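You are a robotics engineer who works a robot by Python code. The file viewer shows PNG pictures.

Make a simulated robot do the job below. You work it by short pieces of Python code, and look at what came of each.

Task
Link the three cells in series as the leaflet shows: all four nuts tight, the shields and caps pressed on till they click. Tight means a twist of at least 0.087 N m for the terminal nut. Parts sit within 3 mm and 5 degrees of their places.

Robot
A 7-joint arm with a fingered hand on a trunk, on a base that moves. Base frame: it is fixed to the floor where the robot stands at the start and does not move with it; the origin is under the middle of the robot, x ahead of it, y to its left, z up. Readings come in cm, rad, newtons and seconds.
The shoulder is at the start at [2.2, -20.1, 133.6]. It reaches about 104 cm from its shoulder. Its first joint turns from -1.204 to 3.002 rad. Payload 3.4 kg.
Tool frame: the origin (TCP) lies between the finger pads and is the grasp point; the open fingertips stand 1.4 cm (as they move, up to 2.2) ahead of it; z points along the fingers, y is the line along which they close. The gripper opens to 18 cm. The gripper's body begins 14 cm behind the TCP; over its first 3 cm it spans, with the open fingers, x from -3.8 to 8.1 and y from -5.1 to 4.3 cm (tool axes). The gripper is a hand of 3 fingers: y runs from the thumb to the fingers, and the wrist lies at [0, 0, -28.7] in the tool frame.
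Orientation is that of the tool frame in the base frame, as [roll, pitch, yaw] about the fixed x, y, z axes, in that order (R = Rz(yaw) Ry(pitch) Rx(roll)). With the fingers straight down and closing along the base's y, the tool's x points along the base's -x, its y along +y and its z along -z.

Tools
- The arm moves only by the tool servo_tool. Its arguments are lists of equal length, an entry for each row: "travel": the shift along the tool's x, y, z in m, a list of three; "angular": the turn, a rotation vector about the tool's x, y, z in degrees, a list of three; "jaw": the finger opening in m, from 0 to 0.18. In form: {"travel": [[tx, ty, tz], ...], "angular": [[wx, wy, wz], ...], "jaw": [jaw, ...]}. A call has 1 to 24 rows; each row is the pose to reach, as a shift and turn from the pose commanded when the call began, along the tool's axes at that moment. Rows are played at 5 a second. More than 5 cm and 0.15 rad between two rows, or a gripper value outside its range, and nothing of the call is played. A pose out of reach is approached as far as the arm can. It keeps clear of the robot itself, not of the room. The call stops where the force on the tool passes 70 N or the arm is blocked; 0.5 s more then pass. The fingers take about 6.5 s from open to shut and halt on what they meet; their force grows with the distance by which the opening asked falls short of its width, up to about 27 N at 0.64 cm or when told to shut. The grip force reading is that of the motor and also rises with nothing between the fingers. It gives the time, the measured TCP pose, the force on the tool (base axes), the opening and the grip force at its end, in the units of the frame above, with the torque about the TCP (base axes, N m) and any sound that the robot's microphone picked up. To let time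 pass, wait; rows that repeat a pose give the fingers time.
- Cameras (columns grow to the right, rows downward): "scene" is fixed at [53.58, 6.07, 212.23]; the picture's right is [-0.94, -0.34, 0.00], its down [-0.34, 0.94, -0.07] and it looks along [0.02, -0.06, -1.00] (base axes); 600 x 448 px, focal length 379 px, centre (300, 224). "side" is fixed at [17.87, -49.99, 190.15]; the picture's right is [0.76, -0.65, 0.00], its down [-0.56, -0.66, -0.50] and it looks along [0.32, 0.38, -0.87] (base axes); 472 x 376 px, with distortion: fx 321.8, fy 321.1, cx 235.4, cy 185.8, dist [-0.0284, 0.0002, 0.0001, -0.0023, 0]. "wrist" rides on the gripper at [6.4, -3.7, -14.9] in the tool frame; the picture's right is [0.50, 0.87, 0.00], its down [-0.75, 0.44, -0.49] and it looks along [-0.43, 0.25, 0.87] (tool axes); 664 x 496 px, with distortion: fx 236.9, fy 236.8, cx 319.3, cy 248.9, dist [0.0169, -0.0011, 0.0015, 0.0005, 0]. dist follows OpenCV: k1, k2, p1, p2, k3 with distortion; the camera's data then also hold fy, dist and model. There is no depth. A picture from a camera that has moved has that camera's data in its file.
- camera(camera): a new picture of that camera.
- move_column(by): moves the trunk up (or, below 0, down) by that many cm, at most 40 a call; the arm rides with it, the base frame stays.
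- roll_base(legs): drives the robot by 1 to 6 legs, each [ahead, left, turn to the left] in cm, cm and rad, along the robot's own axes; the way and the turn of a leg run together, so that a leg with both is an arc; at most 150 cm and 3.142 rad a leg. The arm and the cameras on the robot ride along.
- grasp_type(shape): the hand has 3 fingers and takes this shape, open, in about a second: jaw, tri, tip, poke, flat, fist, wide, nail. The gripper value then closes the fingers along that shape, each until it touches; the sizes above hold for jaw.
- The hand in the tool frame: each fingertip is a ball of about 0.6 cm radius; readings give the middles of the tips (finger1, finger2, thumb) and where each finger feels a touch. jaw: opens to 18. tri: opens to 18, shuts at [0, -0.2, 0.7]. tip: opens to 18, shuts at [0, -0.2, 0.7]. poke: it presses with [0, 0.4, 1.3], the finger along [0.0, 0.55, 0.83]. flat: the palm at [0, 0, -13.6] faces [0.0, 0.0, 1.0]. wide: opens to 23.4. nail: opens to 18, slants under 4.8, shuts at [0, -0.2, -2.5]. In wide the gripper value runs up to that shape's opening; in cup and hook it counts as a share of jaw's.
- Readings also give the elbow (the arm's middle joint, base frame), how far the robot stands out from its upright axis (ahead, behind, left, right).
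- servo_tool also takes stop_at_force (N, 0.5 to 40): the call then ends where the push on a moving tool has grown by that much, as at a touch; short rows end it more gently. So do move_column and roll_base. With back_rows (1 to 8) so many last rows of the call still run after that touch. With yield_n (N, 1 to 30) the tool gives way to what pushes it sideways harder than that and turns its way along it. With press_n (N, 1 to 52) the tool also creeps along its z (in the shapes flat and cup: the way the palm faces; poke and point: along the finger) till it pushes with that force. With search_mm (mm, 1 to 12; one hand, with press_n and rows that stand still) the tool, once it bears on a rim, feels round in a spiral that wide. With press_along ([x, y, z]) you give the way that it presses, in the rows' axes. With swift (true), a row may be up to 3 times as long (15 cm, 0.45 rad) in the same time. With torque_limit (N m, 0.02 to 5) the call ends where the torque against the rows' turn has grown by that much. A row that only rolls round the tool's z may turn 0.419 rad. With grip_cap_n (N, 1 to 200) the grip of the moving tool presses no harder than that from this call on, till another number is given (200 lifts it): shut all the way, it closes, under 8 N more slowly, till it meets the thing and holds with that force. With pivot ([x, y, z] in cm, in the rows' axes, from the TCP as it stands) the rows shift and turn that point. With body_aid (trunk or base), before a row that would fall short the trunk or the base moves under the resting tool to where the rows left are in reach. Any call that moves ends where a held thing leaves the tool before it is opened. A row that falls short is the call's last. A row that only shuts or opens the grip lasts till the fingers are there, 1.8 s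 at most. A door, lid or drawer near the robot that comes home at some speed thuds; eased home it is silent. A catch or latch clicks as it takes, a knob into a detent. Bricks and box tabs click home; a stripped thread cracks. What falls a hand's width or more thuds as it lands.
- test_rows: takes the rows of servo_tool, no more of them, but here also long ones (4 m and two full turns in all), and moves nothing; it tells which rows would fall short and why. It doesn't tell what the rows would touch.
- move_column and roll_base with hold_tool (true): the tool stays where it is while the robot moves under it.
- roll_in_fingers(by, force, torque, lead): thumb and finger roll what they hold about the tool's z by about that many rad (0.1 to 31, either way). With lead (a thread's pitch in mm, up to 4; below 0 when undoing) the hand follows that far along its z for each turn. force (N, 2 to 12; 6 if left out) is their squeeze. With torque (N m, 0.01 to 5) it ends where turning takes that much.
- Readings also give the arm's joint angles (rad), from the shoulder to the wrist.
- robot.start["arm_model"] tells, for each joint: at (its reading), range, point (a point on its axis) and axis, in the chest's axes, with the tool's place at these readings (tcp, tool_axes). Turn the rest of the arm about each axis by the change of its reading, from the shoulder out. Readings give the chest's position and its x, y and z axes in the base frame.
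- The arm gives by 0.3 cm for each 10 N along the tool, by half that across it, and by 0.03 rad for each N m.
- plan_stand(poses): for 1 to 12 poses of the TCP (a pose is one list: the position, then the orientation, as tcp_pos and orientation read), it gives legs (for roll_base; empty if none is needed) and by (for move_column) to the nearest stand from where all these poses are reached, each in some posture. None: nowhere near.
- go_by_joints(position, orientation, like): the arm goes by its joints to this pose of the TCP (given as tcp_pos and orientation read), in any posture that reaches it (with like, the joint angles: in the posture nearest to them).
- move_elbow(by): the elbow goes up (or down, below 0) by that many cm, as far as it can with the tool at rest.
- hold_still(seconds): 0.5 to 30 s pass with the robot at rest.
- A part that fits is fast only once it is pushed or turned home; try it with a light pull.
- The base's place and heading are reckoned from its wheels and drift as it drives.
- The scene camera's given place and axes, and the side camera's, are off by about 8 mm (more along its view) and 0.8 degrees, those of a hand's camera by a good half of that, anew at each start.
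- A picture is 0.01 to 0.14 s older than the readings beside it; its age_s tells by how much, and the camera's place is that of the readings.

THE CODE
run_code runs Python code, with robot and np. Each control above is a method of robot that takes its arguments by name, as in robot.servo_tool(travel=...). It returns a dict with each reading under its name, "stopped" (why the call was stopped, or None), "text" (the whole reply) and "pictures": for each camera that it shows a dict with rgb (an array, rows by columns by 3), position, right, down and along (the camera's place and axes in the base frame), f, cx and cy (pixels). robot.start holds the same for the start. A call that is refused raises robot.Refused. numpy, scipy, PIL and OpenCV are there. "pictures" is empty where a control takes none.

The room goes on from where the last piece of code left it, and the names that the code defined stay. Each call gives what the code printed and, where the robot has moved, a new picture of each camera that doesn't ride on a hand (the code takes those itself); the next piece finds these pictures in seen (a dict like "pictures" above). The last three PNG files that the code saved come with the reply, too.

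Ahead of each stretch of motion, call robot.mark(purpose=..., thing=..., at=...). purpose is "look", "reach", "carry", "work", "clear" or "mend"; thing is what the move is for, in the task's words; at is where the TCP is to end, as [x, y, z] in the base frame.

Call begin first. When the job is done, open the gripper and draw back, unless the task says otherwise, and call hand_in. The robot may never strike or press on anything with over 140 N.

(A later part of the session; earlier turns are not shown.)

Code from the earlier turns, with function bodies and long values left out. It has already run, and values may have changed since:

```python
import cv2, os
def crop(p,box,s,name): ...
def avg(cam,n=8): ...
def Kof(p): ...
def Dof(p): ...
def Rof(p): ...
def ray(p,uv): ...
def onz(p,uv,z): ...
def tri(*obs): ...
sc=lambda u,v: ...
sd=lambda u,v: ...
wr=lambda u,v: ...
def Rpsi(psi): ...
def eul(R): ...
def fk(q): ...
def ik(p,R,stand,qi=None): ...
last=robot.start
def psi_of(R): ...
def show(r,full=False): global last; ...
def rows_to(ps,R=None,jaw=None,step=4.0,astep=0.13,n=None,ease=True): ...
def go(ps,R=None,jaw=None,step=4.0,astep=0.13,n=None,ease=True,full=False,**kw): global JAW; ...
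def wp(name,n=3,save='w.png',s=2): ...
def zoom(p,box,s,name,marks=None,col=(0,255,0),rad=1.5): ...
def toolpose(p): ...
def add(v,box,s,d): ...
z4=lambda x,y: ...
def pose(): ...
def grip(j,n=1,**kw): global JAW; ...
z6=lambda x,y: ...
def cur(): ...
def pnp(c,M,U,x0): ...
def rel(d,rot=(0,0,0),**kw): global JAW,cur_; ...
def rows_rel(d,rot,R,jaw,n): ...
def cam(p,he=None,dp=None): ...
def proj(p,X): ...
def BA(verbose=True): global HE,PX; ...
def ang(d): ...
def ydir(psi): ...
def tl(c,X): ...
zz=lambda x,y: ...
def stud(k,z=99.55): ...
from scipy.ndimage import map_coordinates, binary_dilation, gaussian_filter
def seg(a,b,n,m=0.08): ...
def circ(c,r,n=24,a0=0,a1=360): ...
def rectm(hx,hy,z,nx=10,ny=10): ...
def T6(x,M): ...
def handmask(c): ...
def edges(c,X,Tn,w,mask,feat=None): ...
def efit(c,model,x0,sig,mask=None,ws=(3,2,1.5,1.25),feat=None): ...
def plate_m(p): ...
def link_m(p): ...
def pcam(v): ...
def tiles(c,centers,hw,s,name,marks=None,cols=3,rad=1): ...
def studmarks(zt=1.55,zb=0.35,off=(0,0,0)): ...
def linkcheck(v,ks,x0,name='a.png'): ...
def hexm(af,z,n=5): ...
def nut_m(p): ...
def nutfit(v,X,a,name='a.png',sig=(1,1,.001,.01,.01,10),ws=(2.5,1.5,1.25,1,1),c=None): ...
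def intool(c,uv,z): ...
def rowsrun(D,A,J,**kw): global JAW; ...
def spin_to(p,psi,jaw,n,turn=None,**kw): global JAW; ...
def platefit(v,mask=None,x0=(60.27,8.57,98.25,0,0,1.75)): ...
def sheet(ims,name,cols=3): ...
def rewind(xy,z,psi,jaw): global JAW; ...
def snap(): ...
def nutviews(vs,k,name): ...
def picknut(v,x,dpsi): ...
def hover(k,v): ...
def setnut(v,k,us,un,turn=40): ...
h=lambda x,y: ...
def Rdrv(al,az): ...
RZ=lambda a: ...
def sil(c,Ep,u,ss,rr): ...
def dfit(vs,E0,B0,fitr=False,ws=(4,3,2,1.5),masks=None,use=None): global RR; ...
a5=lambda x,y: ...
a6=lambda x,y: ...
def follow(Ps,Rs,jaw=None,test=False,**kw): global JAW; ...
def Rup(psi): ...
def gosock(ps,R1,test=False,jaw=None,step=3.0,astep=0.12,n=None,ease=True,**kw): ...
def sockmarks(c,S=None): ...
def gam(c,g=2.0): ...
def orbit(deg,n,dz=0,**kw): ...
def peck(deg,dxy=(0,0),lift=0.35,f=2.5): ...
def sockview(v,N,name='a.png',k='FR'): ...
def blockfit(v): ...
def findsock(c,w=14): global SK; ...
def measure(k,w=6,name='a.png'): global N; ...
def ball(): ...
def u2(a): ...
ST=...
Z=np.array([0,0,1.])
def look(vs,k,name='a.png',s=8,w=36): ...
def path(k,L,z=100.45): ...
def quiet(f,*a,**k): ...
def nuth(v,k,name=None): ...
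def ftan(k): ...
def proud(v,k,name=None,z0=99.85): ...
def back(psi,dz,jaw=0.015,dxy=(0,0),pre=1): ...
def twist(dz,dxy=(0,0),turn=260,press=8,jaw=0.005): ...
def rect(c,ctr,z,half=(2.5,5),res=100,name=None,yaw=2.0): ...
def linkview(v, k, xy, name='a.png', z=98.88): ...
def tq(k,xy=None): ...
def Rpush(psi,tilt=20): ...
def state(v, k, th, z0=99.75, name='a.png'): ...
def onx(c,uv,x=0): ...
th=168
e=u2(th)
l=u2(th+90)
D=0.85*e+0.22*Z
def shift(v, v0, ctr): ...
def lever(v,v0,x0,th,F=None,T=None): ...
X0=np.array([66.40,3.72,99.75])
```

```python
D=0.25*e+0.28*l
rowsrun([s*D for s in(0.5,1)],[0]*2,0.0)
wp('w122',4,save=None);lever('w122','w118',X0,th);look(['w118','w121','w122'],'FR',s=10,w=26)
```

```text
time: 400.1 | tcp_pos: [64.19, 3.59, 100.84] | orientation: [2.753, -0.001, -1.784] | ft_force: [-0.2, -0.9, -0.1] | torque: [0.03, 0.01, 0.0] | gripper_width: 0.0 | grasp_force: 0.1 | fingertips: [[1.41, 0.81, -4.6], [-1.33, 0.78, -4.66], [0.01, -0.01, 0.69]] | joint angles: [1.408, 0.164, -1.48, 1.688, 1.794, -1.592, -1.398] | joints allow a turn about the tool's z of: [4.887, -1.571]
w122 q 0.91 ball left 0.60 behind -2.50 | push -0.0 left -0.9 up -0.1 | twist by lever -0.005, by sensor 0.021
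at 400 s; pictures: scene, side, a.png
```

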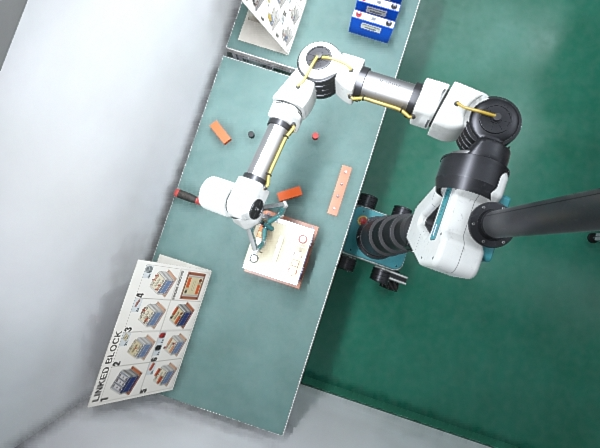

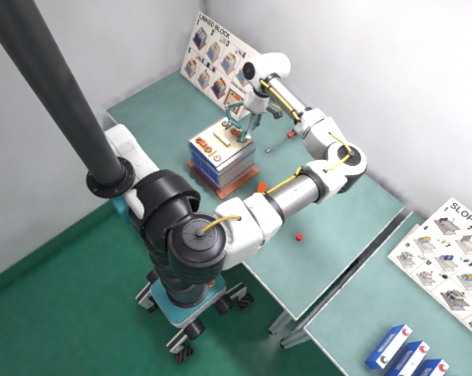

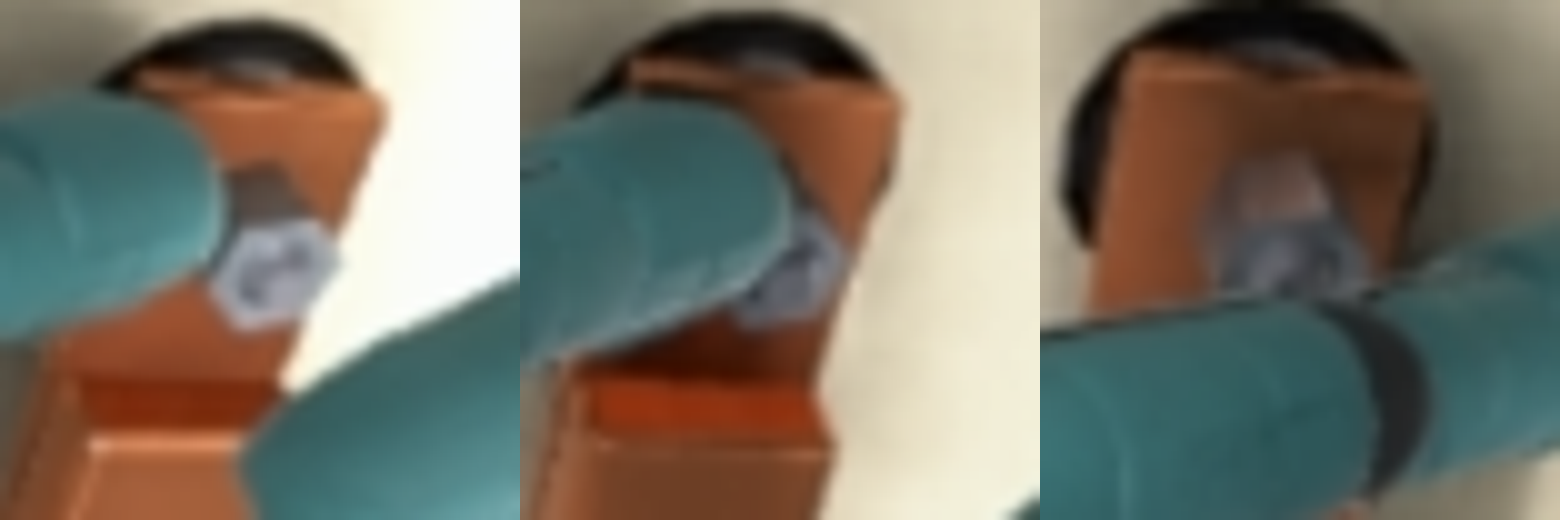

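```python
ST['FM']=ST['FR']+5*u2(92);ST['NM']=ST['FM']-12.2*u2(2);ST['NL']=ST['NM']+5*u2(92);ST['FL']=ST['FM']+5*u2(92);ST['NR']=ST['NM']-5*u2(92);print(ST)
robot.mark(purpose='reach',thing='terminal nut',at=[66.23,8.77,101.3])
go([cur()[0]+[0.1,0.1,1.2],[64.8,4.8,104.2]],Rpush(90,-4),0.0,astep=0.13)
wp('w123',4,save=None)
show(robot.grasp_type(shape='tip'));JAW=0.18
wp('w124',6,save=None);proud('w124','FR','a.png',99.75);proud('w124','FM','b.png',100.1)
go([ST['FM']+103.8*Z+[-0.3,-0.8,0],ST['FM']+102.6*Z],Rpsi(165),0.016,n=24,grip_cap_n=8)
wp('w125',4,save=None);x,_=proud('w125','FM','c.png',100.1);print(x[:2]-cam('w125')['T'][:2])
```

```text
{'FR': array([66.4 ,  3.77,  0.  ]), 'FM': array([66.226,  8.767,  0.   ]), 'NM': array([54.033,  8.341,  0.   ]), 'NL': array([53.858, 13.338,  0.   ]), 'FL': array([66.051, 13.764,  0.   ]), 'NR': array([54.207,  3.344,  0.   ])}
time: 402.4 | tcp_pos: [64.75, 5.12, 103.99] | orientation: [3.07, 0.0, -1.569] | ft_force: [0.1, 0.3, -0.7] | torque: [0.02, 0.03, 0.02] | gripper_width: 0.0 | grasp_force: 0.0 | fingertips: [[1.41, 0.81, -4.6], [-1.33, 0.78, -4.66], [0.01, -0.01, 0.69]] | joint angles: [1.532, 0.112, -1.541, 1.878, 1.604, -1.595, -1.375] | joints allow a turn about the tool's z of: [4.363, -1.571]
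time: 403.3 | tcp_pos: [64.76, 5.08, 104.0] | orientation: [3.07, 0.0, -1.569] | ft_force: [-0.2, -0.9, 0.3] | torque: [0.01, -0.03, -0.02] | gripper_width: 17.87 | grasp_force: 0.0 | fingertips: [[8.16, 4.69, 0.65], [-8.26, 4.75, 0.72], [-0.01, -9.37, 0.87]] | joint angles: [1.532, 0.112, -1.541, 1.878, 1.604, -1.595, -1.375]
w124 FR nut [66.53  3.8 ] in tool [ 1.31 -2.15  4.18] stud proud 0.134 turn 17.3 sc 0.26
w124 FM nut [66.34  8.78] in tool [-3.66 -1.94  3.84] stud proud -0.098 turn 38.9 sc 0.23
time: 408.6 | tcp_pos: [66.12, 8.71, 102.7] | orientation: [3.141, 0.001, -0.26] | ft_force: [0.1, -0.1, -0.8] | torque: [-0.02, -0.01, -0.04] | gripper_width: 1.58 | grasp_force: 0.0 | fingertips: [[1.17, 0.65, 0.63], [-1.25, 0.66, 0.77], [0.01, -1.41, 0.69]] | joint angles: [1.527, 0.021, -1.583, 1.794, 1.518, -1.571, -2.676] | joints allow a turn about the tool's z of: [5.76, -0.175]
w125 FM nut [66.19  8.82] in tool [ 0.07 -0.14  2.6 ] stud proud -0.111 turn 39.7 sc 0.21
[0.097 0.114]
at 409 s; pictures: scene, side, a.png, b.png, c.png
```

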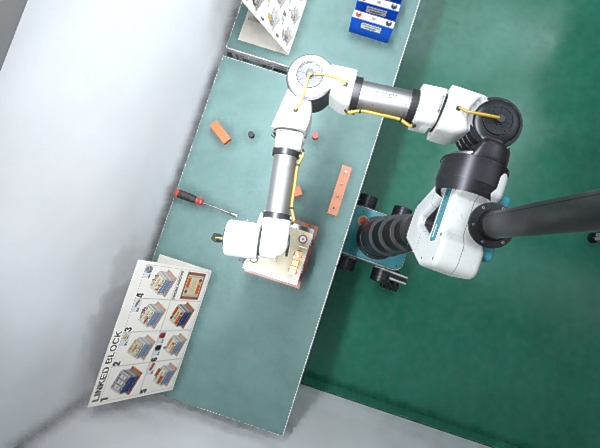

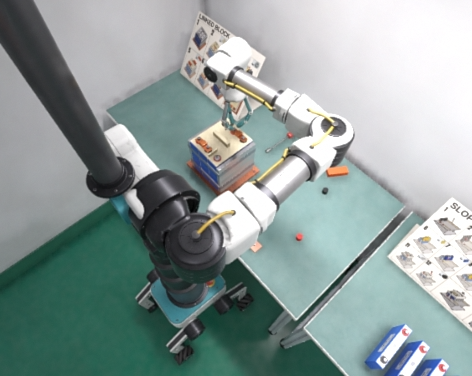

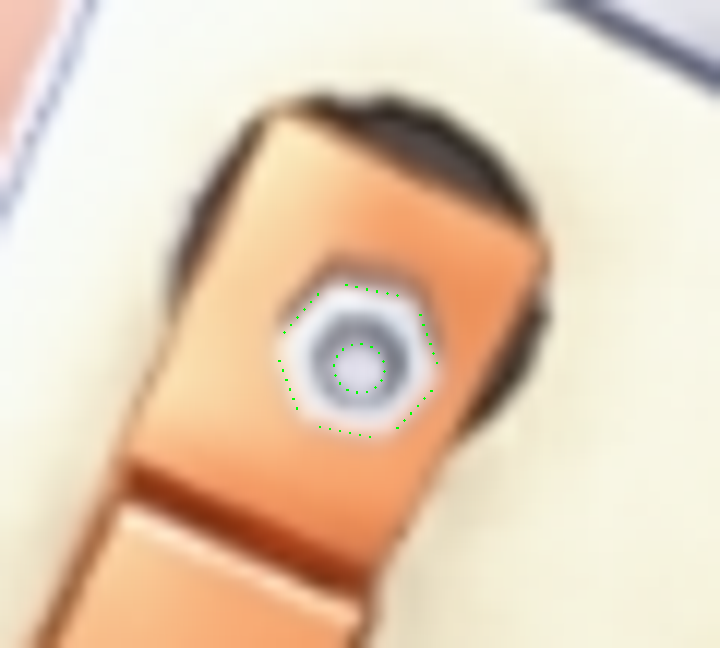

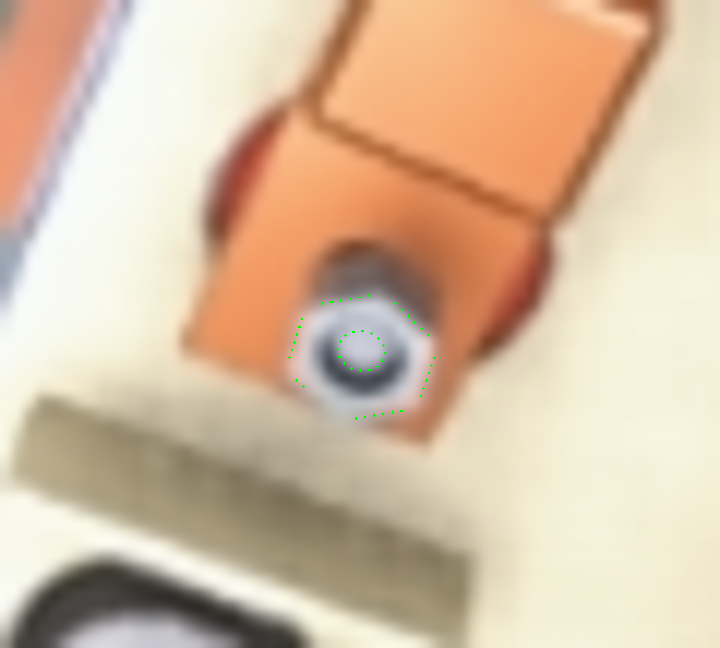

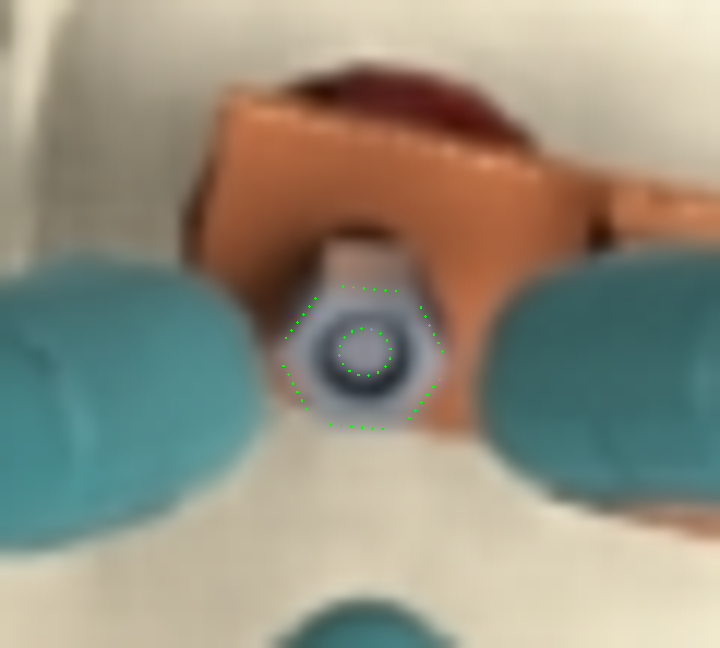

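```python
robot.mark(purpose='work',thing='terminal nut',at=[66.23,8.77,101.0])
def stroke(jaw=0.003,turn=260,press=8,lim=0.15,n=14):
    rowsrun([[0,0,0]]*n,list(np.linspace(0,turn,n)),jaw,press_n=press,torque_limit=lim)
def rew(jaw=0.003,up=0.75,down=0.35,psi=165):
    a=psi_of(cur()[1])-psi
    if a>0:a-=360
    n=int(np.ceil(-a/23.5));A=[0,-6]+list(np.linspace(-6,a,n+1)[1:]);D=[[0,0,up*0.7]]+[[0,0,up]]*(n+1)
    if down: A+=[a];D+=[[0,0,up-down]]
    rowsrun(D,A,[JAW]*2+[jaw]*(len(A)-2))
rowsrun([[0.06,0.1,z] for z in(-0.3,-0.8,-1.2,-1.45)],[0]*4,0.003)
stroke()
ok=not last['stopped']
if ok:
    rew();stroke()
rew(0.015,up=1.1,down=0)
wp('w126',4,save=None);x,_=proud('w126','FM','c.png',99.9);print(x[:2]-cam('w126')['T'][:2])
```

```text
time: 409.9 | tcp_pos: [66.27, 8.79, 101.6] | orientation: [3.141, 0.0, -0.261] | ft_force: [0.0, -1.3, 5.2] | torque: [-0.08, 0.02, 0.0] | gripper_width: 0.01 | grasp_force: 2.9 | fingertips: [[0.49, 0.28, 0.77], [-0.54, 0.37, 0.8], [0.04, -0.43, 0.69]] | touch: [[0.27, 0.05, 1.1], [-0.35, 0.1, 1.16], -] | joint angles: [1.51, 0.016, -1.599, 1.785, 1.497, -1.559, -2.679] | joints allow a turn about the tool's z of: [5.76, -0.175]
time: 413.3 | tcp_pos: [66.41, 8.73, 101.42] | orientation: [3.141, -0.004, 1.484] | ft_force: [0.6, -0.4, 6.7] | torque: [-0.04, 0.01, 0.01] | gripper_width: 0.01 | grasp_force: 8.1 | fingertips: [[0.46, 0.21, 0.79], [-0.49, 0.21, 0.82], [0.04, -0.43, 0.69]] | touch: [-, [-0.35, 0.09, 1.16], -] | joint angles: [1.251, -0.014, -1.368, 1.777, 1.281, -1.829, 1.806] | joints allow a turn about the tool's z of: [1.222, -4.712]
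time: 416.7 | tcp_pos: [66.25, 8.8, 101.46] | orientation: [3.138, 0.0, -0.256] | ft_force: [-0.4, -0.5, 1.4] | torque: [0.0, 0.0, 0.01] | gripper_width: 0.01 | grasp_force: 3.1 | fingertips: [[0.46, 0.21, 0.79], [-0.49, 0.21, 0.82], [0.06, -0.69, 0.68]] | joint angles: [1.51, 0.014, -1.599, 1.784, 1.497, -1.56, -2.683] | joints allow a turn about the tool's z of: [5.76, -0.175]
time: 420.1 | tcp_pos: [66.37, 8.84, 101.29] | orientation: [-3.14, -0.005, 1.486] | ft_force: [2.3, -0.9, 8.3] | torque: [-0.04, -0.07, 0.0] | gripper_width: 0.01 | grasp_force: 8.7 | fingertips: [[0.6, 0.3, 0.79], [-0.3, 0.41, 0.59], [-0.01, -0.46, 0.59]] | touch: [-, [-0.25, 0.17, 0.96], -] | joint angles: [1.243, -0.014, -1.365, 1.775, 1.274, -1.833, 1.799] | joints allow a turn about the tool's z of: [1.222, -4.712]
time: 423.6 | tcp_pos: [66.33, 8.89, 102.04] | orientation: [-3.138, 0.001, -0.26] | ft_force: [0.4, 0.5, -0.2] | torque: [0.01, 0.0, -0.01] | gripper_width: 1.37 | grasp_force: 0.0 | fingertips: [[1.23, 0.66, 0.87], [-1.17, 0.74, 0.68], [0.02, -1.33, 0.68]] | joint angles: [1.496, 0.021, -1.571, 1.791, 1.491, -1.585, -2.681] | joints allow a turn about the tool's z of: [5.76, -0.175]
w126 FM nut [66.23  8.86] in tool [-0.03  0.03  2.19] stud proud -0.005 turn 39.7 sc 0.32
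[-0.038 -0.011]
at 424 s; pictures: scene, side, c.png
```

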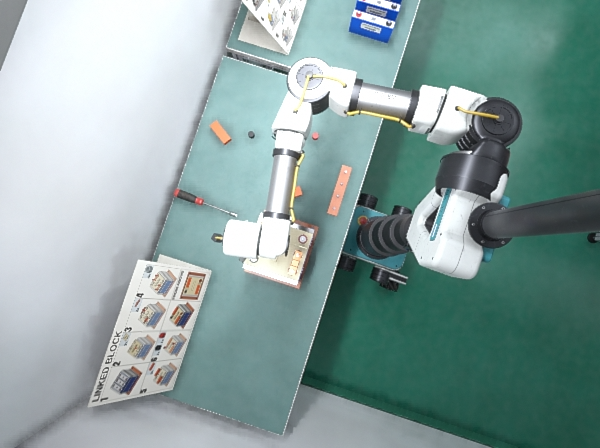

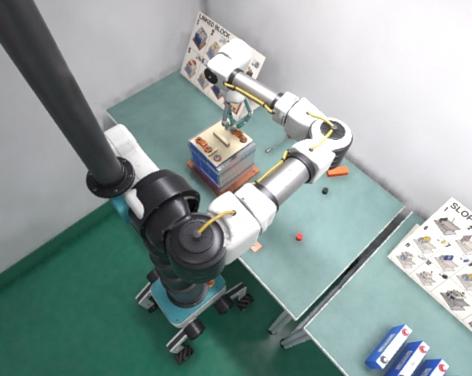

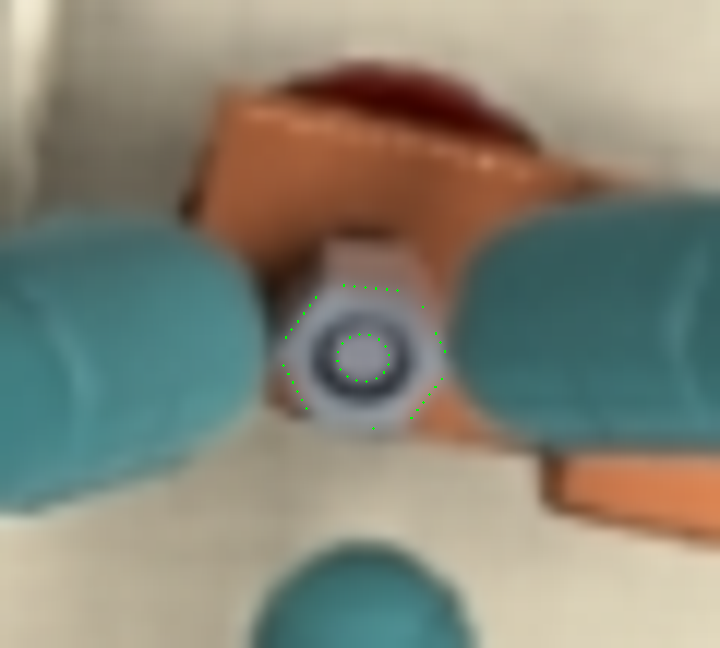

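```python
rowsrun([[0,0,z] for z in(-0.1,-0.5,-0.85)],[0]*3,0.005)
stroke(0.005,press=6,lim=0.12)
if not last['stopped']:
    rew(0.005);stroke(0.005,press=6,lim=0.12)
rew(0.015,up=1.1,down=0)
wp('w127',4,save=None);x,_=proud('w127','FM','c.png',99.8);print(x[:2]-cam('w127')['T'][:2])
```

```text
time: 425.0 | tcp_pos: [66.26, 8.86, 101.3] | orientation: [-3.138, 0.003, -0.261] | ft_force: [0.3, -0.6, -0.5] | torque: [-0.01, -0.03, 0.04] | gripper_width: 0.61 | grasp_force: 0.0 | fingertips: [[0.72, 0.37, 0.71], [-0.79, 0.47, 0.72], [-0.03, -0.85, 0.72]] | joint angles: [1.497, 0.021, -1.593, 1.789, 1.487, -1.562, -2.679] | joints allow a turn about the tool's z of: [5.76, -0.175]
time: 428.5 | tcp_pos: [66.4, 8.9, 100.55] | orientation: [3.142, 0.001, 1.477] | ft_force: [2.9, 1.8, 2.5] | torque: [-0.04, -0.04, 0.1] | gripper_width: 0.54 | grasp_force: 0.1 | fingertips: [[0.76, 0.55, 0.67], [-0.4, 1.03, 0.69], [0.04, -1.14, 0.84]] | touch: [[0.2, 0.37, 0.68], [-1.3, 1.17, 0.79], [-0.08, -0.64, 0.8]] | joint angles: [1.206, -0.023, -1.349, 1.77, 1.236, -1.857, 1.799] | joints allow a turn about the tool's z of: [1.222, -4.712]
time: 432.1 | tcp_pos: [66.28, 8.99, 100.86] | orientation: [-3.137, -0.002, -0.254] | ft_force: [-0.5, 0.3, 2.2] | torque: [0.05, -0.02, -0.02] | gripper_width: 0.56 | grasp_force: 0.0 | fingertips: [[0.78, 0.47, 0.67], [-0.89, 0.38, 0.69], [-0.07, -0.91, 0.77]] | touch: [[0.45, 0.4, 1.12], [-0.46, 0.32, 1.07], [0.02, -0.56, 1.1]] | joint angles: [1.497, 0.017, -1.606, 1.787, 1.482, -1.552, -2.686] | joints allow a turn about the tool's z of: [5.76, -0.175]
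time: 435.5 | tcp_pos: [66.4, 8.95, 100.66] | orientation: [-3.14, -0.002, 1.49] | ft_force: [3.7, 1.8, 1.5] | torque: [0.04, -0.05, 0.1] | gripper_width: 0.56 | grasp_force: 0.0 | fingertips: [[0.64, 0.32, 0.71], [-0.5, 1.13, 0.72], [0.06, -1.09, 0.79]] | touch: [[0.31, 0.12, 0.72], [-1.42, 1.14, 0.83], [0.0, -0.62, 0.78]] | joint angles: [1.211, -0.021, -1.356, 1.768, 1.241, -1.843, 1.785] | joints allow a turn about the tool's z of: [1.222, -4.712]
time: 438.9 | tcp_pos: [66.25, 8.87, 101.7] | orientation: [-3.136, -0.001, -0.264] | ft_force: [-0.4, 0.1, -0.5] | torque: [-0.01, -0.02, 0.01] | gripper_width: 1.47 | grasp_force: 0.1 | fingertips: [[1.2, 0.64, 0.69], [-1.28, 0.73, 0.66], [0.06, -1.25, 0.68]] | joint angles: [1.51, 0.017, -1.599, 1.789, 1.496, -1.555, -2.674] | joints allow a turn about the tool's z of: [5.76, -0.175]
w127 FM nut [66.21  8.75] in tool [-0.    0.11  1.81] stud proud 0.026 turn 17.9 sc 0.26
[-0.028 -0.1  ]
at 439 s; pictures: scene, side, c.png
```

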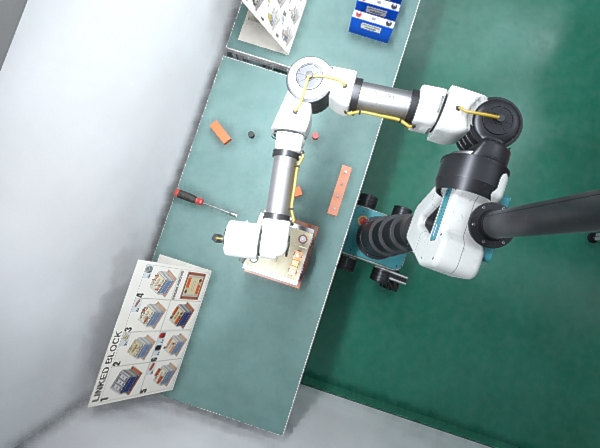

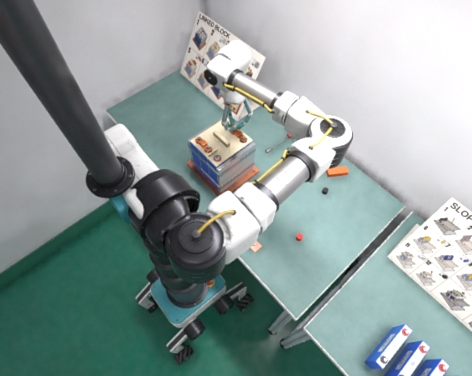

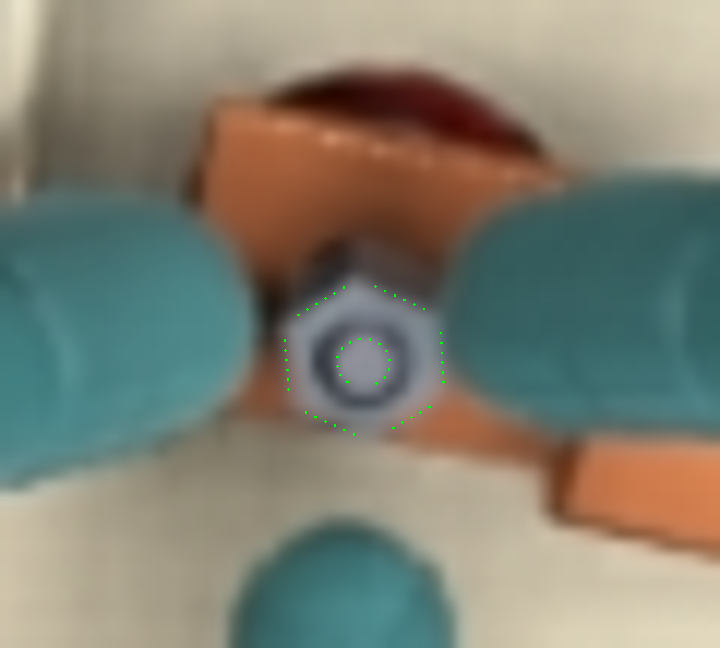

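```python
rowsrun([[-0.02,-0.08,z] for z in(0,0,-0.4)],[0]*3,0.0,grip_cap_n=8)
stroke(0.0,press=10,lim=0.15)
rew(0.015,up=1.1,down=0)
wp('w128',4,save=None);x,_=proud('w128','FM','c.png',99.8);print(x[:2]-cam('w128')['T'][:2])
```

```text
time: 440.3 | tcp_pos: [66.17, 8.81, 101.31] | orientation: [-3.137, -0.003, -0.268] | ft_force: [1.5, -0.3, 2.9] | torque: [-0.02, 0.01, 0.0] | gripper_width: 0.0 | grasp_force: 3.2 | fingertips: [[0.31, 0.29, 0.86], [-0.59, 0.3, 0.71], [0.05, -0.54, 0.67]] | joint angles: [1.506, 0.021, -1.602, 1.792, 1.489, -1.552, -2.67] | joints allow a turn about the tool's z of: [5.76, -0.175]
time: 443.7 | tcp_pos: [66.38, 8.84, 100.99] | orientation: [3.139, -0.001, 1.48] | ft_force: [-0.9, 0.6, 8.1] | torque: [0.02, -0.01, 0.01] | gripper_width: 0.28 | grasp_force: 2.6 | fingertips: [[0.42, 0.2, 0.59], [-0.59, 0.3, 0.71], [0.0, -0.65, 0.56]] | touch: [-, [-0.25, 0.25, 0.97], -] | joint angles: [1.234, -0.017, -1.367, 1.775, 1.262, -1.836, 1.806] | joints allow a turn about the tool's z of: [1.222, -4.712]
time: 447.0 | tcp_pos: [66.2, 8.8, 101.83] | orientation: [-3.14, 0.005, -0.263] | ft_force: [0.0, -0.8, -0.4] | torque: [0.0, 0.02, -0.02] | gripper_width: 1.5 | grasp_force: 0.0 | fingertips: [[1.24, 0.73, 0.75], [-1.15, 0.68, 0.71], [-0.09, -1.39, 0.72]] | joint angles: [1.499, 0.019, -1.585, 1.787, 1.494, -1.571, -2.677] | joints allow a turn about the tool's z of: [5.76, -0.175]
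w128 FM nut [66.26  8.79] in tool [0.14 0.01 1.98] stud proud 0.088 turn 24.5 sc 0.23
[ 0.123 -0.035]
at 447 s; pictures: scene, side, c.png
```

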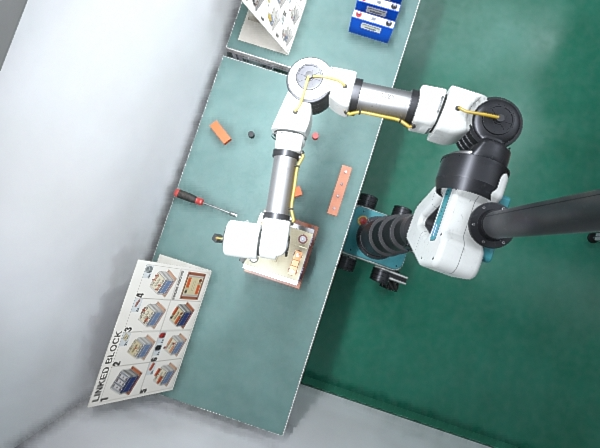

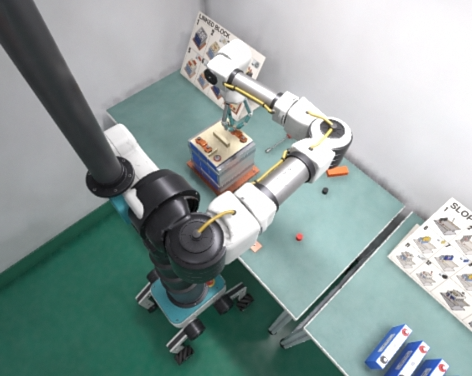

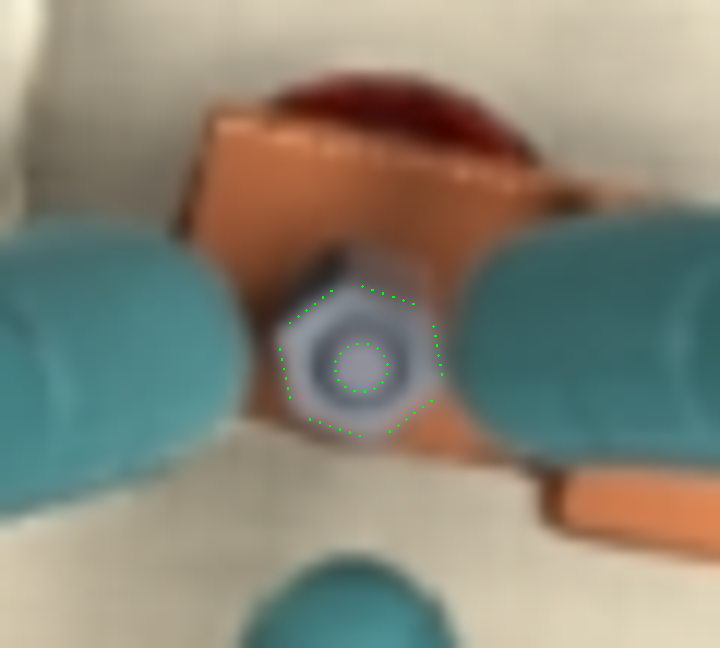

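```python
rowsrun([[0.02,-0.03,z] for z in(-0.2,-0.4,-0.7)],[0]*3,0.0)
stroke(0.0,press=12,lim=0.15)
rew(0.015,up=1.1,down=0)
wp('w129',4,save=None);x,_=proud('w129','FM','c.png',99.75);print(x[:2]-cam('w129')['T'][:2])
```

```text
time: 448.2 | tcp_pos: [66.31, 8.72, 101.19] | orientation: [-3.141, 0.003, -0.265] | ft_force: [0.1, 0.6, 1.7] | torque: [-0.01, -0.02, 0.04] | gripper_width: 0.0 | grasp_force: 3.7 | fingertips: [[0.42, 0.3, 0.87], [-0.5, 0.27, 0.71], [0.04, -0.5, 0.74]] | joint angles: [1.492, 0.021, -1.592, 1.787, 1.484, -1.564, -2.677] | joints allow a turn about the tool's z of: [5.76, -0.175]
time: 451.5 | tcp_pos: [66.25, 8.77, 101.1] | orientation: [3.139, -0.005, 1.487] | ft_force: [0.2, 0.7, 11.0] | torque: [-0.02, 0.01, -0.02] | gripper_width: 0.0 | grasp_force: 8.3 | fingertips: [[0.48, 0.17, 0.68], [-0.5, 0.36, 0.63], [-0.04, -0.39, 0.72]] | touch: [[0.35, 0.13, 1.09], [-0.34, 0.32, 1.14], -] | joint angles: [1.197, -0.024, -1.335, 1.773, 1.229, -1.868, 1.784] | joints allow a turn about the tool's z of: [1.222, -4.712]
time: 454.9 | tcp_pos: [66.16, 8.85, 101.63] | orientation: [3.141, 0.003, -0.268] | ft_force: [0.5, 0.4, 0.1] | torque: [0.0, 0.01, -0.01] | gripper_width: 1.64 | grasp_force: 0.0 | fingertips: [[1.18, 0.67, 0.7], [-1.19, 0.68, 0.65], [-0.04, -1.43, 0.7]] | joint angles: [1.508, 0.017, -1.593, 1.785, 1.501, -1.564, -2.674] | joints allow a turn about the tool's z of: [5.76, -0.175]
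w129 FM nut [66.21  8.88] in tool [ 0.1  -0.05  1.79] stud proud 0.136 turn 27.4 sc 0.24
[0.103 0.022]
at 455 s; pictures: scene, side, c.png
```

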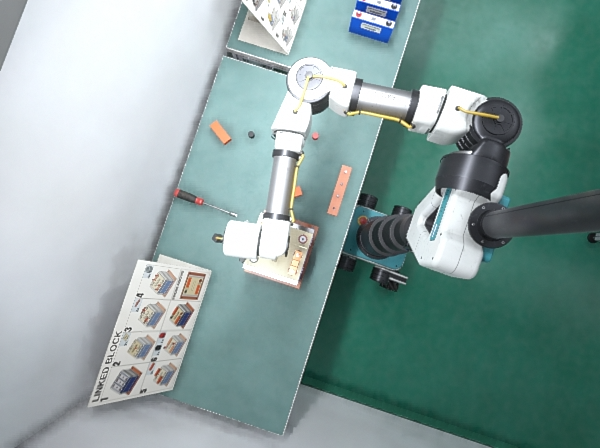

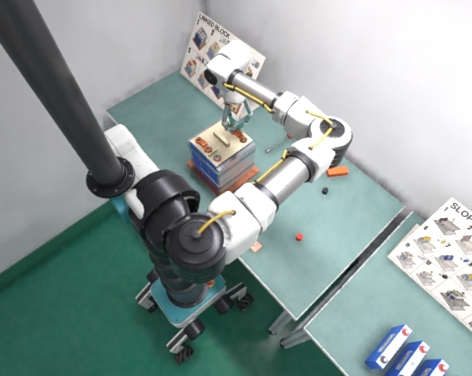

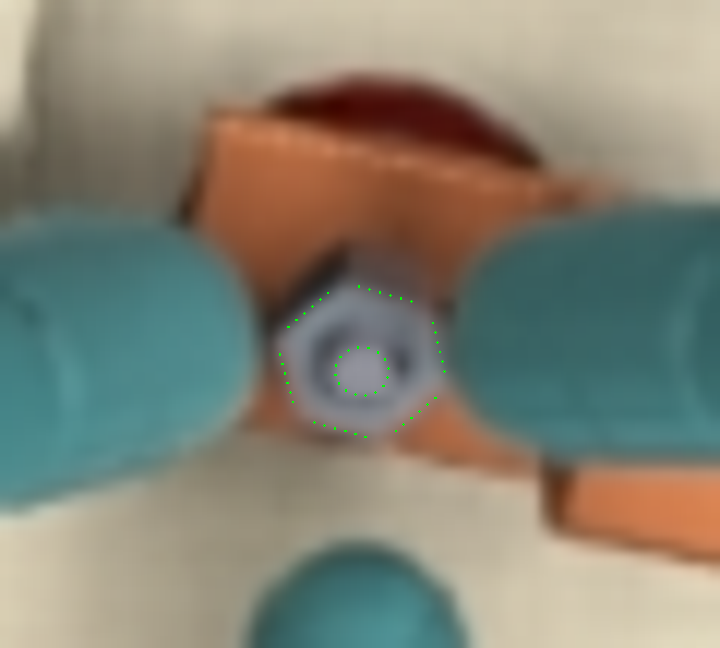

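```python
rowsrun([[0.05,0,z] for z in(-0.4,-0.7,-0.85,-0.85)],[0]*4,[0.007,0.007,0.007,0.0])
stroke(0.0,press=12,lim=0.15)
rowsrun([[0,0,0.6],[0,0,1.2],[0,0,1.2]],[0,0,0],[0.0,0.015,0.015])
wp('w130',4,save=None);x,_=proud('w130','FM','c.png',99.75);print(x[:2]-cam('w130')['T'][:2])
```

```text
time: 456.9 | tcp_pos: [66.36, 8.76, 100.9] | orientation: [3.141, 0.003, -0.269] | ft_force: [0.2, 0.4, 3.1] | torque: [0.0, 0.02, 0.01] | gripper_width: 0.26 | grasp_force: 7.7 | fingertips: [[0.48, 0.34, 0.64], [-0.59, 0.35, 0.56], [-0.04, -0.53, 0.61]] | touch: [[0.54, 0.1, 1.19], [-0.48, 0.31, 1.17], [-0.07, -0.47, 1.06]] | joint angles: [1.499, 0.017, -1.602, 1.782, 1.489, -1.557, -2.676] | joints allow a turn about the tool's z of: [5.76, -0.175]
time: 460.3 | tcp_pos: [66.19, 8.79, 100.85] | orientation: [-3.138, -0.005, 1.483] | ft_force: [-3.0, -1.5, 11.0] | torque: [-0.01, 0.06, 0.03] | gripper_width: 0.23 | grasp_force: 8.2 | fingertips: [[0.84, -0.31, 0.66], [0.55, 0.64, 0.38], [0.0, -0.37, 0.48]] | touch: [-, -, [0.19, -0.27, 0.96]] | joint angles: [1.211, -0.021, -1.349, 1.772, 1.246, -1.852, 1.794] | joints allow a turn about the tool's z of: [1.222, -4.712]
time: 461.4 | tcp_pos: [66.43, 8.87, 101.43] | orientation: [-3.14, -0.003, 1.478] | ft_force: [-2.1, -0.5, 0.3] | torque: [0.02, 0.0, 0.04] | gripper_width: 1.41 | grasp_force: 0.1 | fingertips: [[1.25, 0.62, 0.69], [-1.17, 0.62, 0.78], [0.02, -1.4, 0.64]] | joint angles: [1.274, -0.005, -1.388, 1.78, 1.304, -1.803, 1.82] | joints allow a turn about the tool's z of: [1.222, -4.712]
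w130 FM nut [66.27  8.84] in tool [-0.   -0.1   1.72] stud proud 0.125 turn 32.1 sc 0.22
[-0.099  0.013]
at 461 s; pictures: scene, side, c.png
```

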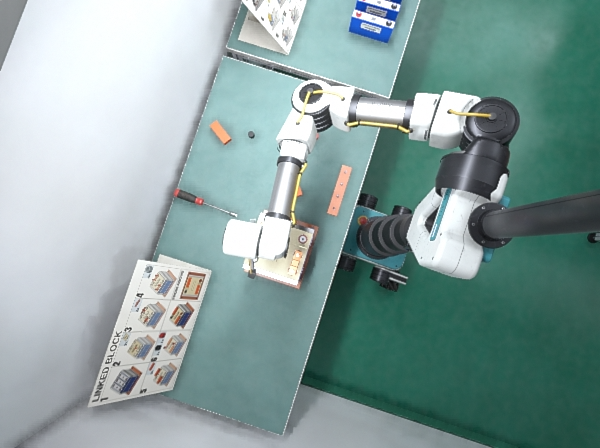

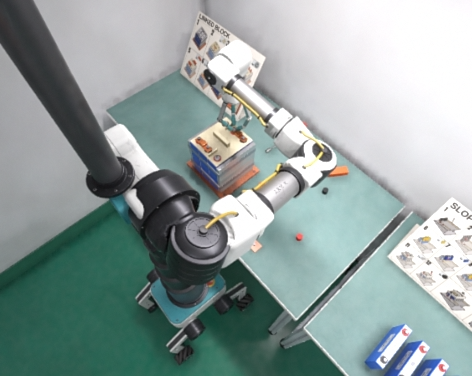

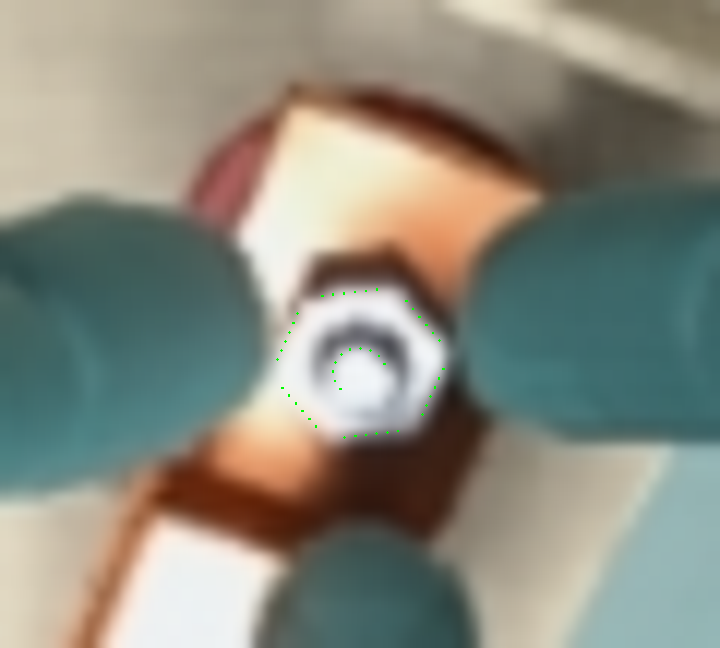

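```python
def hop(k,z,psi=165,zc=103.0,m=7,jaw=0.015):
    t,R=cur();a=psi_of(R)-psi
    if a>0:a-=360
    s=np.array([0.04,0.16,0.36,0.6,0.82,0.95,1]) if m==7 else np.array([0.1,0.4,0.8,1]);m=len(s)
    D=np.outer(s,ST[k]+z*Z-t);D[:,2]+=(zc-max(z,t[2]))*np.sin(np.pi*np.sqrt(s))**0.7*(s<1)
    D=np.nan_to_num(D);D[-1]=ST[k]+z*Z-t
    A=list(-8*np.arange(1,m+1));n=int(np.ceil((A[-1]-a)/23.5));A+=list(np.linspace(A[-1],a,n+1)[1:])
    rowsrun(list(D)+[D[-1]]*n,A,jaw)
robot.mark(purpose='reach',thing='terminal nut',at=[54.03,8.34,101.4])
hop('NM',102.5,zc=103.4)
wp('w131',4,save=None);x,_=proud('w131','NM','c.png',100.1);d=x[:2]-cam('w131')['T'][:2];print(d)
proud('w131','NL',None,100.1)
zoom(cam('w131'),(100,0,560,300),3,'a.png')
```

```text
time: 465.2 | tcp_pos: [53.99, 8.27, 102.55] | orientation: [3.14, 0.001, -0.263] | ft_force: [-1.4, 0.1, -0.2] | torque: [-0.01, 0.02, 0.02] | gripper_width: 1.4 | grasp_force: 0.0 | fingertips: [[1.24, 0.68, 0.67], [-1.21, 0.6, 0.81], [0.02, -1.4, 0.64]] | joint angles: [1.515, -0.003, -1.597, 2.103, 1.503, -1.583, -2.342] | joints allow a turn about the tool's z of: [5.411, -0.524]
w131 NM nut [54.1   8.32] in tool [ 0.12 -0.09  2.41] stud proud -0.189 turn 38.8 sc 0.31
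[0.133 0.057]
w131 NL nut [53.96 13.32] in tool [-1.31 -4.88  2.4 ] stud proud -0.102 turn 40.7 sc 0.29
at 465 s; pictures: scene, side, c.png, a.png
```

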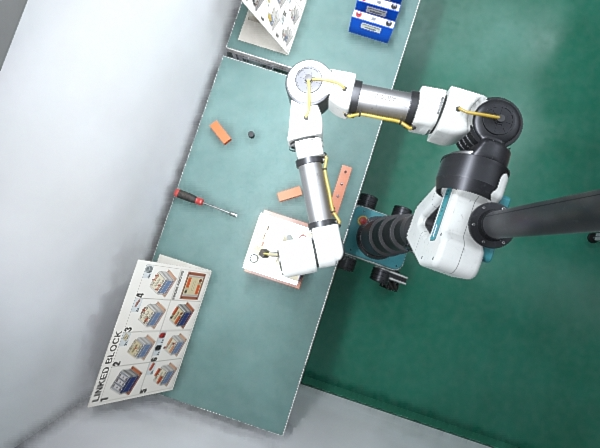

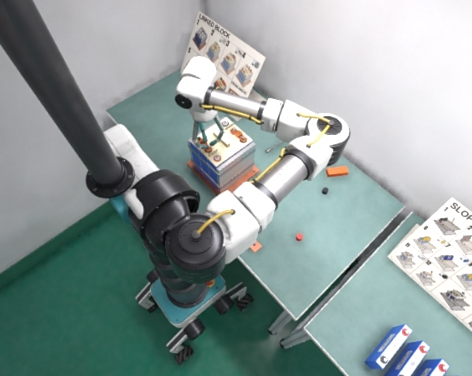

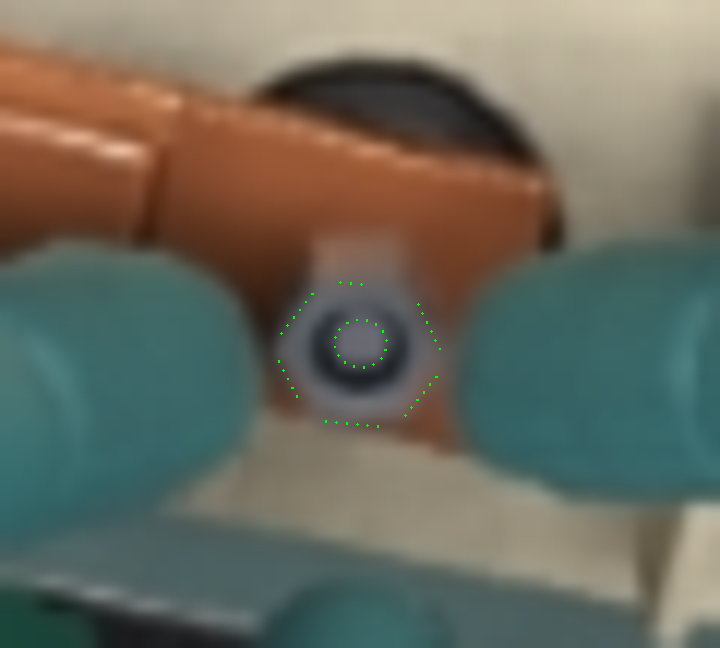

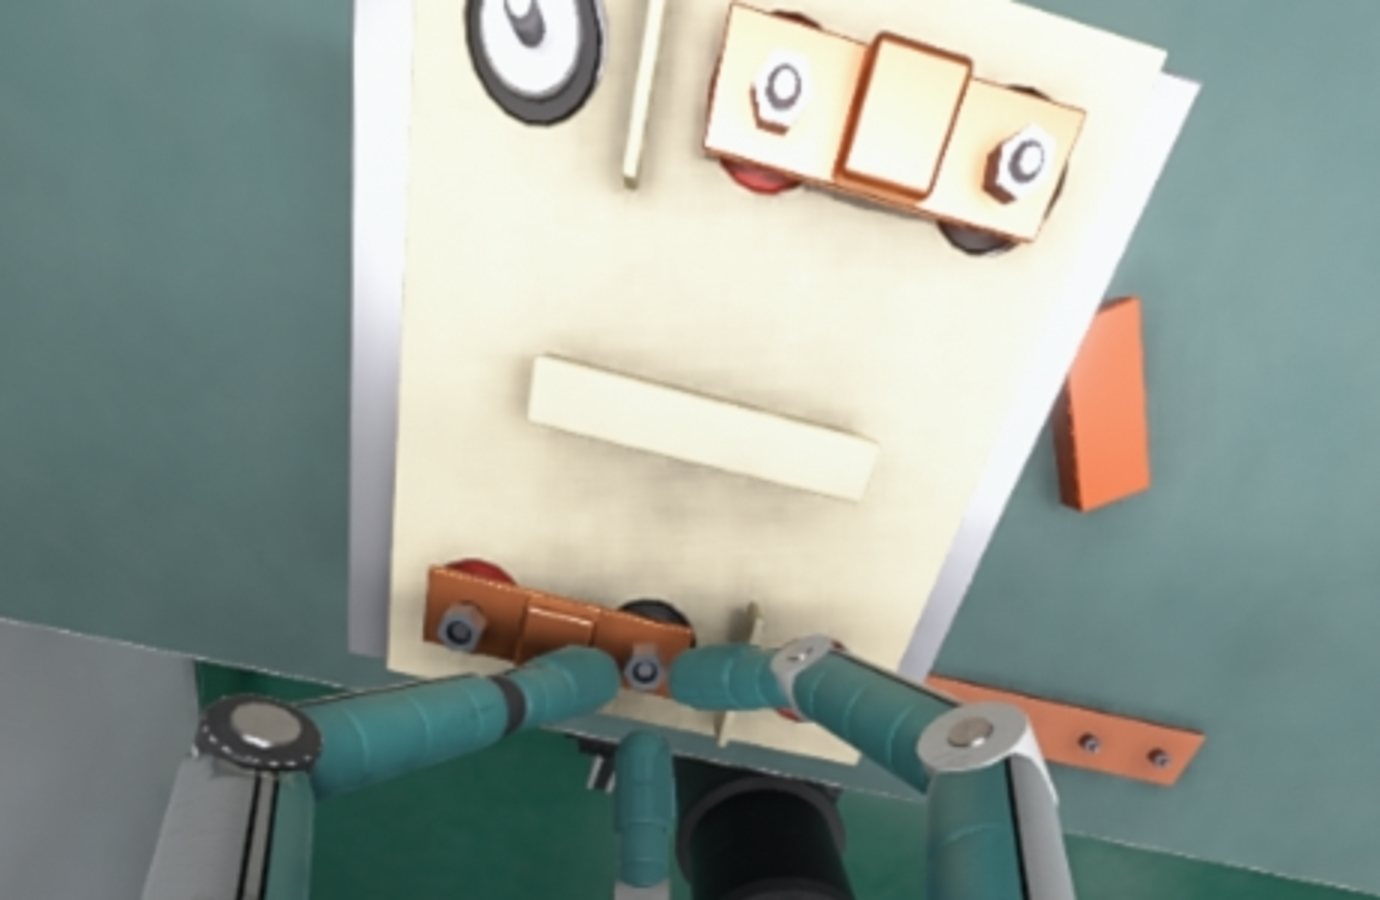

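```python
robot.mark(purpose='work',thing='terminal nut',at=[54.05,8.33,101.0])
rowsrun([[0.03,0.05,z] for z in(-0.25,-0.6,-0.9,-1.05)],[0]*4,0.0)
stroke(0.0,turn=275,press=10)
for i in range(2):
    if last['stopped']: break
    rew(0.0,up=0.9,down=0.4,psi=180);stroke(0.0,turn=290,press=10)
rew(0.015,up=1.2,down=0,psi=180)
wp('w132',4,save=None);x,_=proud('w132','NM','c.png',99.85);print(x[:2]-cam('w132')['T'][:2])
```

```text
time: 466.3 | tcp_pos: [54.18, 8.49, 101.48] | orientation: [3.141, 0.001, -0.266] | ft_force: [0.1, 0.0, 0.1] | torque: [-0.01, 0.04, 0.03] | gripper_width: 0.0 | grasp_force: 3.2 | fingertips: [[0.47, 0.24, 0.8], [-0.56, 0.32, 0.8], [-0.02, -0.54, 0.84]] | joint angles: [1.501, -0.003, -1.618, 2.096, 1.482, -1.573, -2.344] | joints allow a turn about the tool's z of: [5.411, -0.524]
time: 469.8 | tcp_pos: [54.08, 8.29, 101.34] | orientation: [3.14, -0.001, 1.223] | ft_force: [-0.4, -3.7, 11.6] | torque: [-0.05, 0.01, -0.01] | gripper_width: 0.0 | grasp_force: 7.8 | fingertips: [[0.57, 0.31, 0.7], [-0.53, 0.09, 0.72], [-0.06, -0.51, 0.68]] | touch: [-, [-0.3, 0.15, 1.04], -] | joint angles: [1.216, -0.024, -1.438, 2.087, 1.314, -1.868, 2.396] | joints allow a turn about the tool's z of: [0.524, -5.411]
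time: 473.5 | tcp_pos: [54.2, 8.53, 101.52] | orientation: [3.14, 0.003, -0.007] | ft_force: [0.5, 0.6, 0.8] | torque: [0.02, -0.06, 0.03] | gripper_width: 0.0 | grasp_force: 3.5 | fingertips: [[0.48, 0.35, 0.85], [-0.5, 0.29, 0.8], [-0.06, -0.51, 0.68]] | joint angles: [1.555, -0.009, -1.649, 2.094, 1.515, -1.517, -2.602] | joints allow a turn about the tool's z of: [5.585, -0.349]
time: 477.1 | tcp_pos: [54.13, 8.3, 101.3] | orientation: [3.138, -0.001, 1.222] | ft_force: [-1.1, -3.3, 11.3] | torque: [-0.06, -0.01, 0.01] | gripper_width: 0.0 | grasp_force: 8.1 | fingertips: [[0.31, 0.27, 0.58], [-0.43, 0.37, 0.8], [-0.06, -0.51, 0.68]] | touch: [-, -, [0.1, -0.3, 1.01]] | joint angles: [1.314, -0.012, -1.501, 2.091, 1.372, -1.766, 2.426] | joints allow a turn about the tool's z of: [0.524, -5.411]
time: 480.7 | tcp_pos: [54.0, 8.53, 101.37] | orientation: [3.14, 0.002, -0.002] | ft_force: [-0.4, 0.2, 1.1] | torque: [-0.03, 0.05, 0.0] | gripper_width: 0.0 | grasp_force: 3.0 | fingertips: [[0.45, 0.28, 0.65], [-0.45, 0.31, 0.91], [-0.06, -0.51, 0.68]] | joint angles: [1.536, -0.009, -1.644, 2.094, 1.499, -1.531, -2.604] | joints allow a turn about the tool's z of: [5.585, -0.349]
time: 484.3 | tcp_pos: [54.14, 8.3, 101.21] | orientation: [3.142, -0.001, 1.22] | ft_force: [0.6, -3.4, 9.4] | torque: [-0.09, -0.05, 0.01] | gripper_width: 0.0 | grasp_force: 7.9 | fingertips: [[0.39, 0.25, 0.65], [-0.39, 0.39, 0.88], [-0.06, -0.51, 0.68]] | touch: [-, [-0.32, 0.16, 1.14], -] | joint angles: [1.258, -0.017, -1.471, 2.087, 1.337, -1.817, 2.412] | joints allow a turn about the tool's z of: [0.524, -5.411]
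time: 487.9 | tcp_pos: [54.1, 8.44, 101.93] | orientation: [-3.141, 0.006, -0.004] | ft_force: [0.0, 0.2, 0.6] | torque: [-0.02, 0.0, -0.04] | gripper_width: 1.53 | grasp_force: 0.0 | fingertips: [[1.17, 0.64, 0.71], [-1.22, 0.54, 0.73], [-0.05, -1.42, 0.74]] | joint angles: [1.531, -0.005, -1.627, 2.096, 1.504, -1.543, -2.604] | joints allow a turn about the tool's z of: [5.585, -0.349]
w132 NM nut [54.05  8.33] in tool [0.14 0.12 2.07] stud proud 0.028 turn 12.2 sc 0.30
[ 0.126 -0.114]
at 488 s; pictures: scene, side, c.png
```

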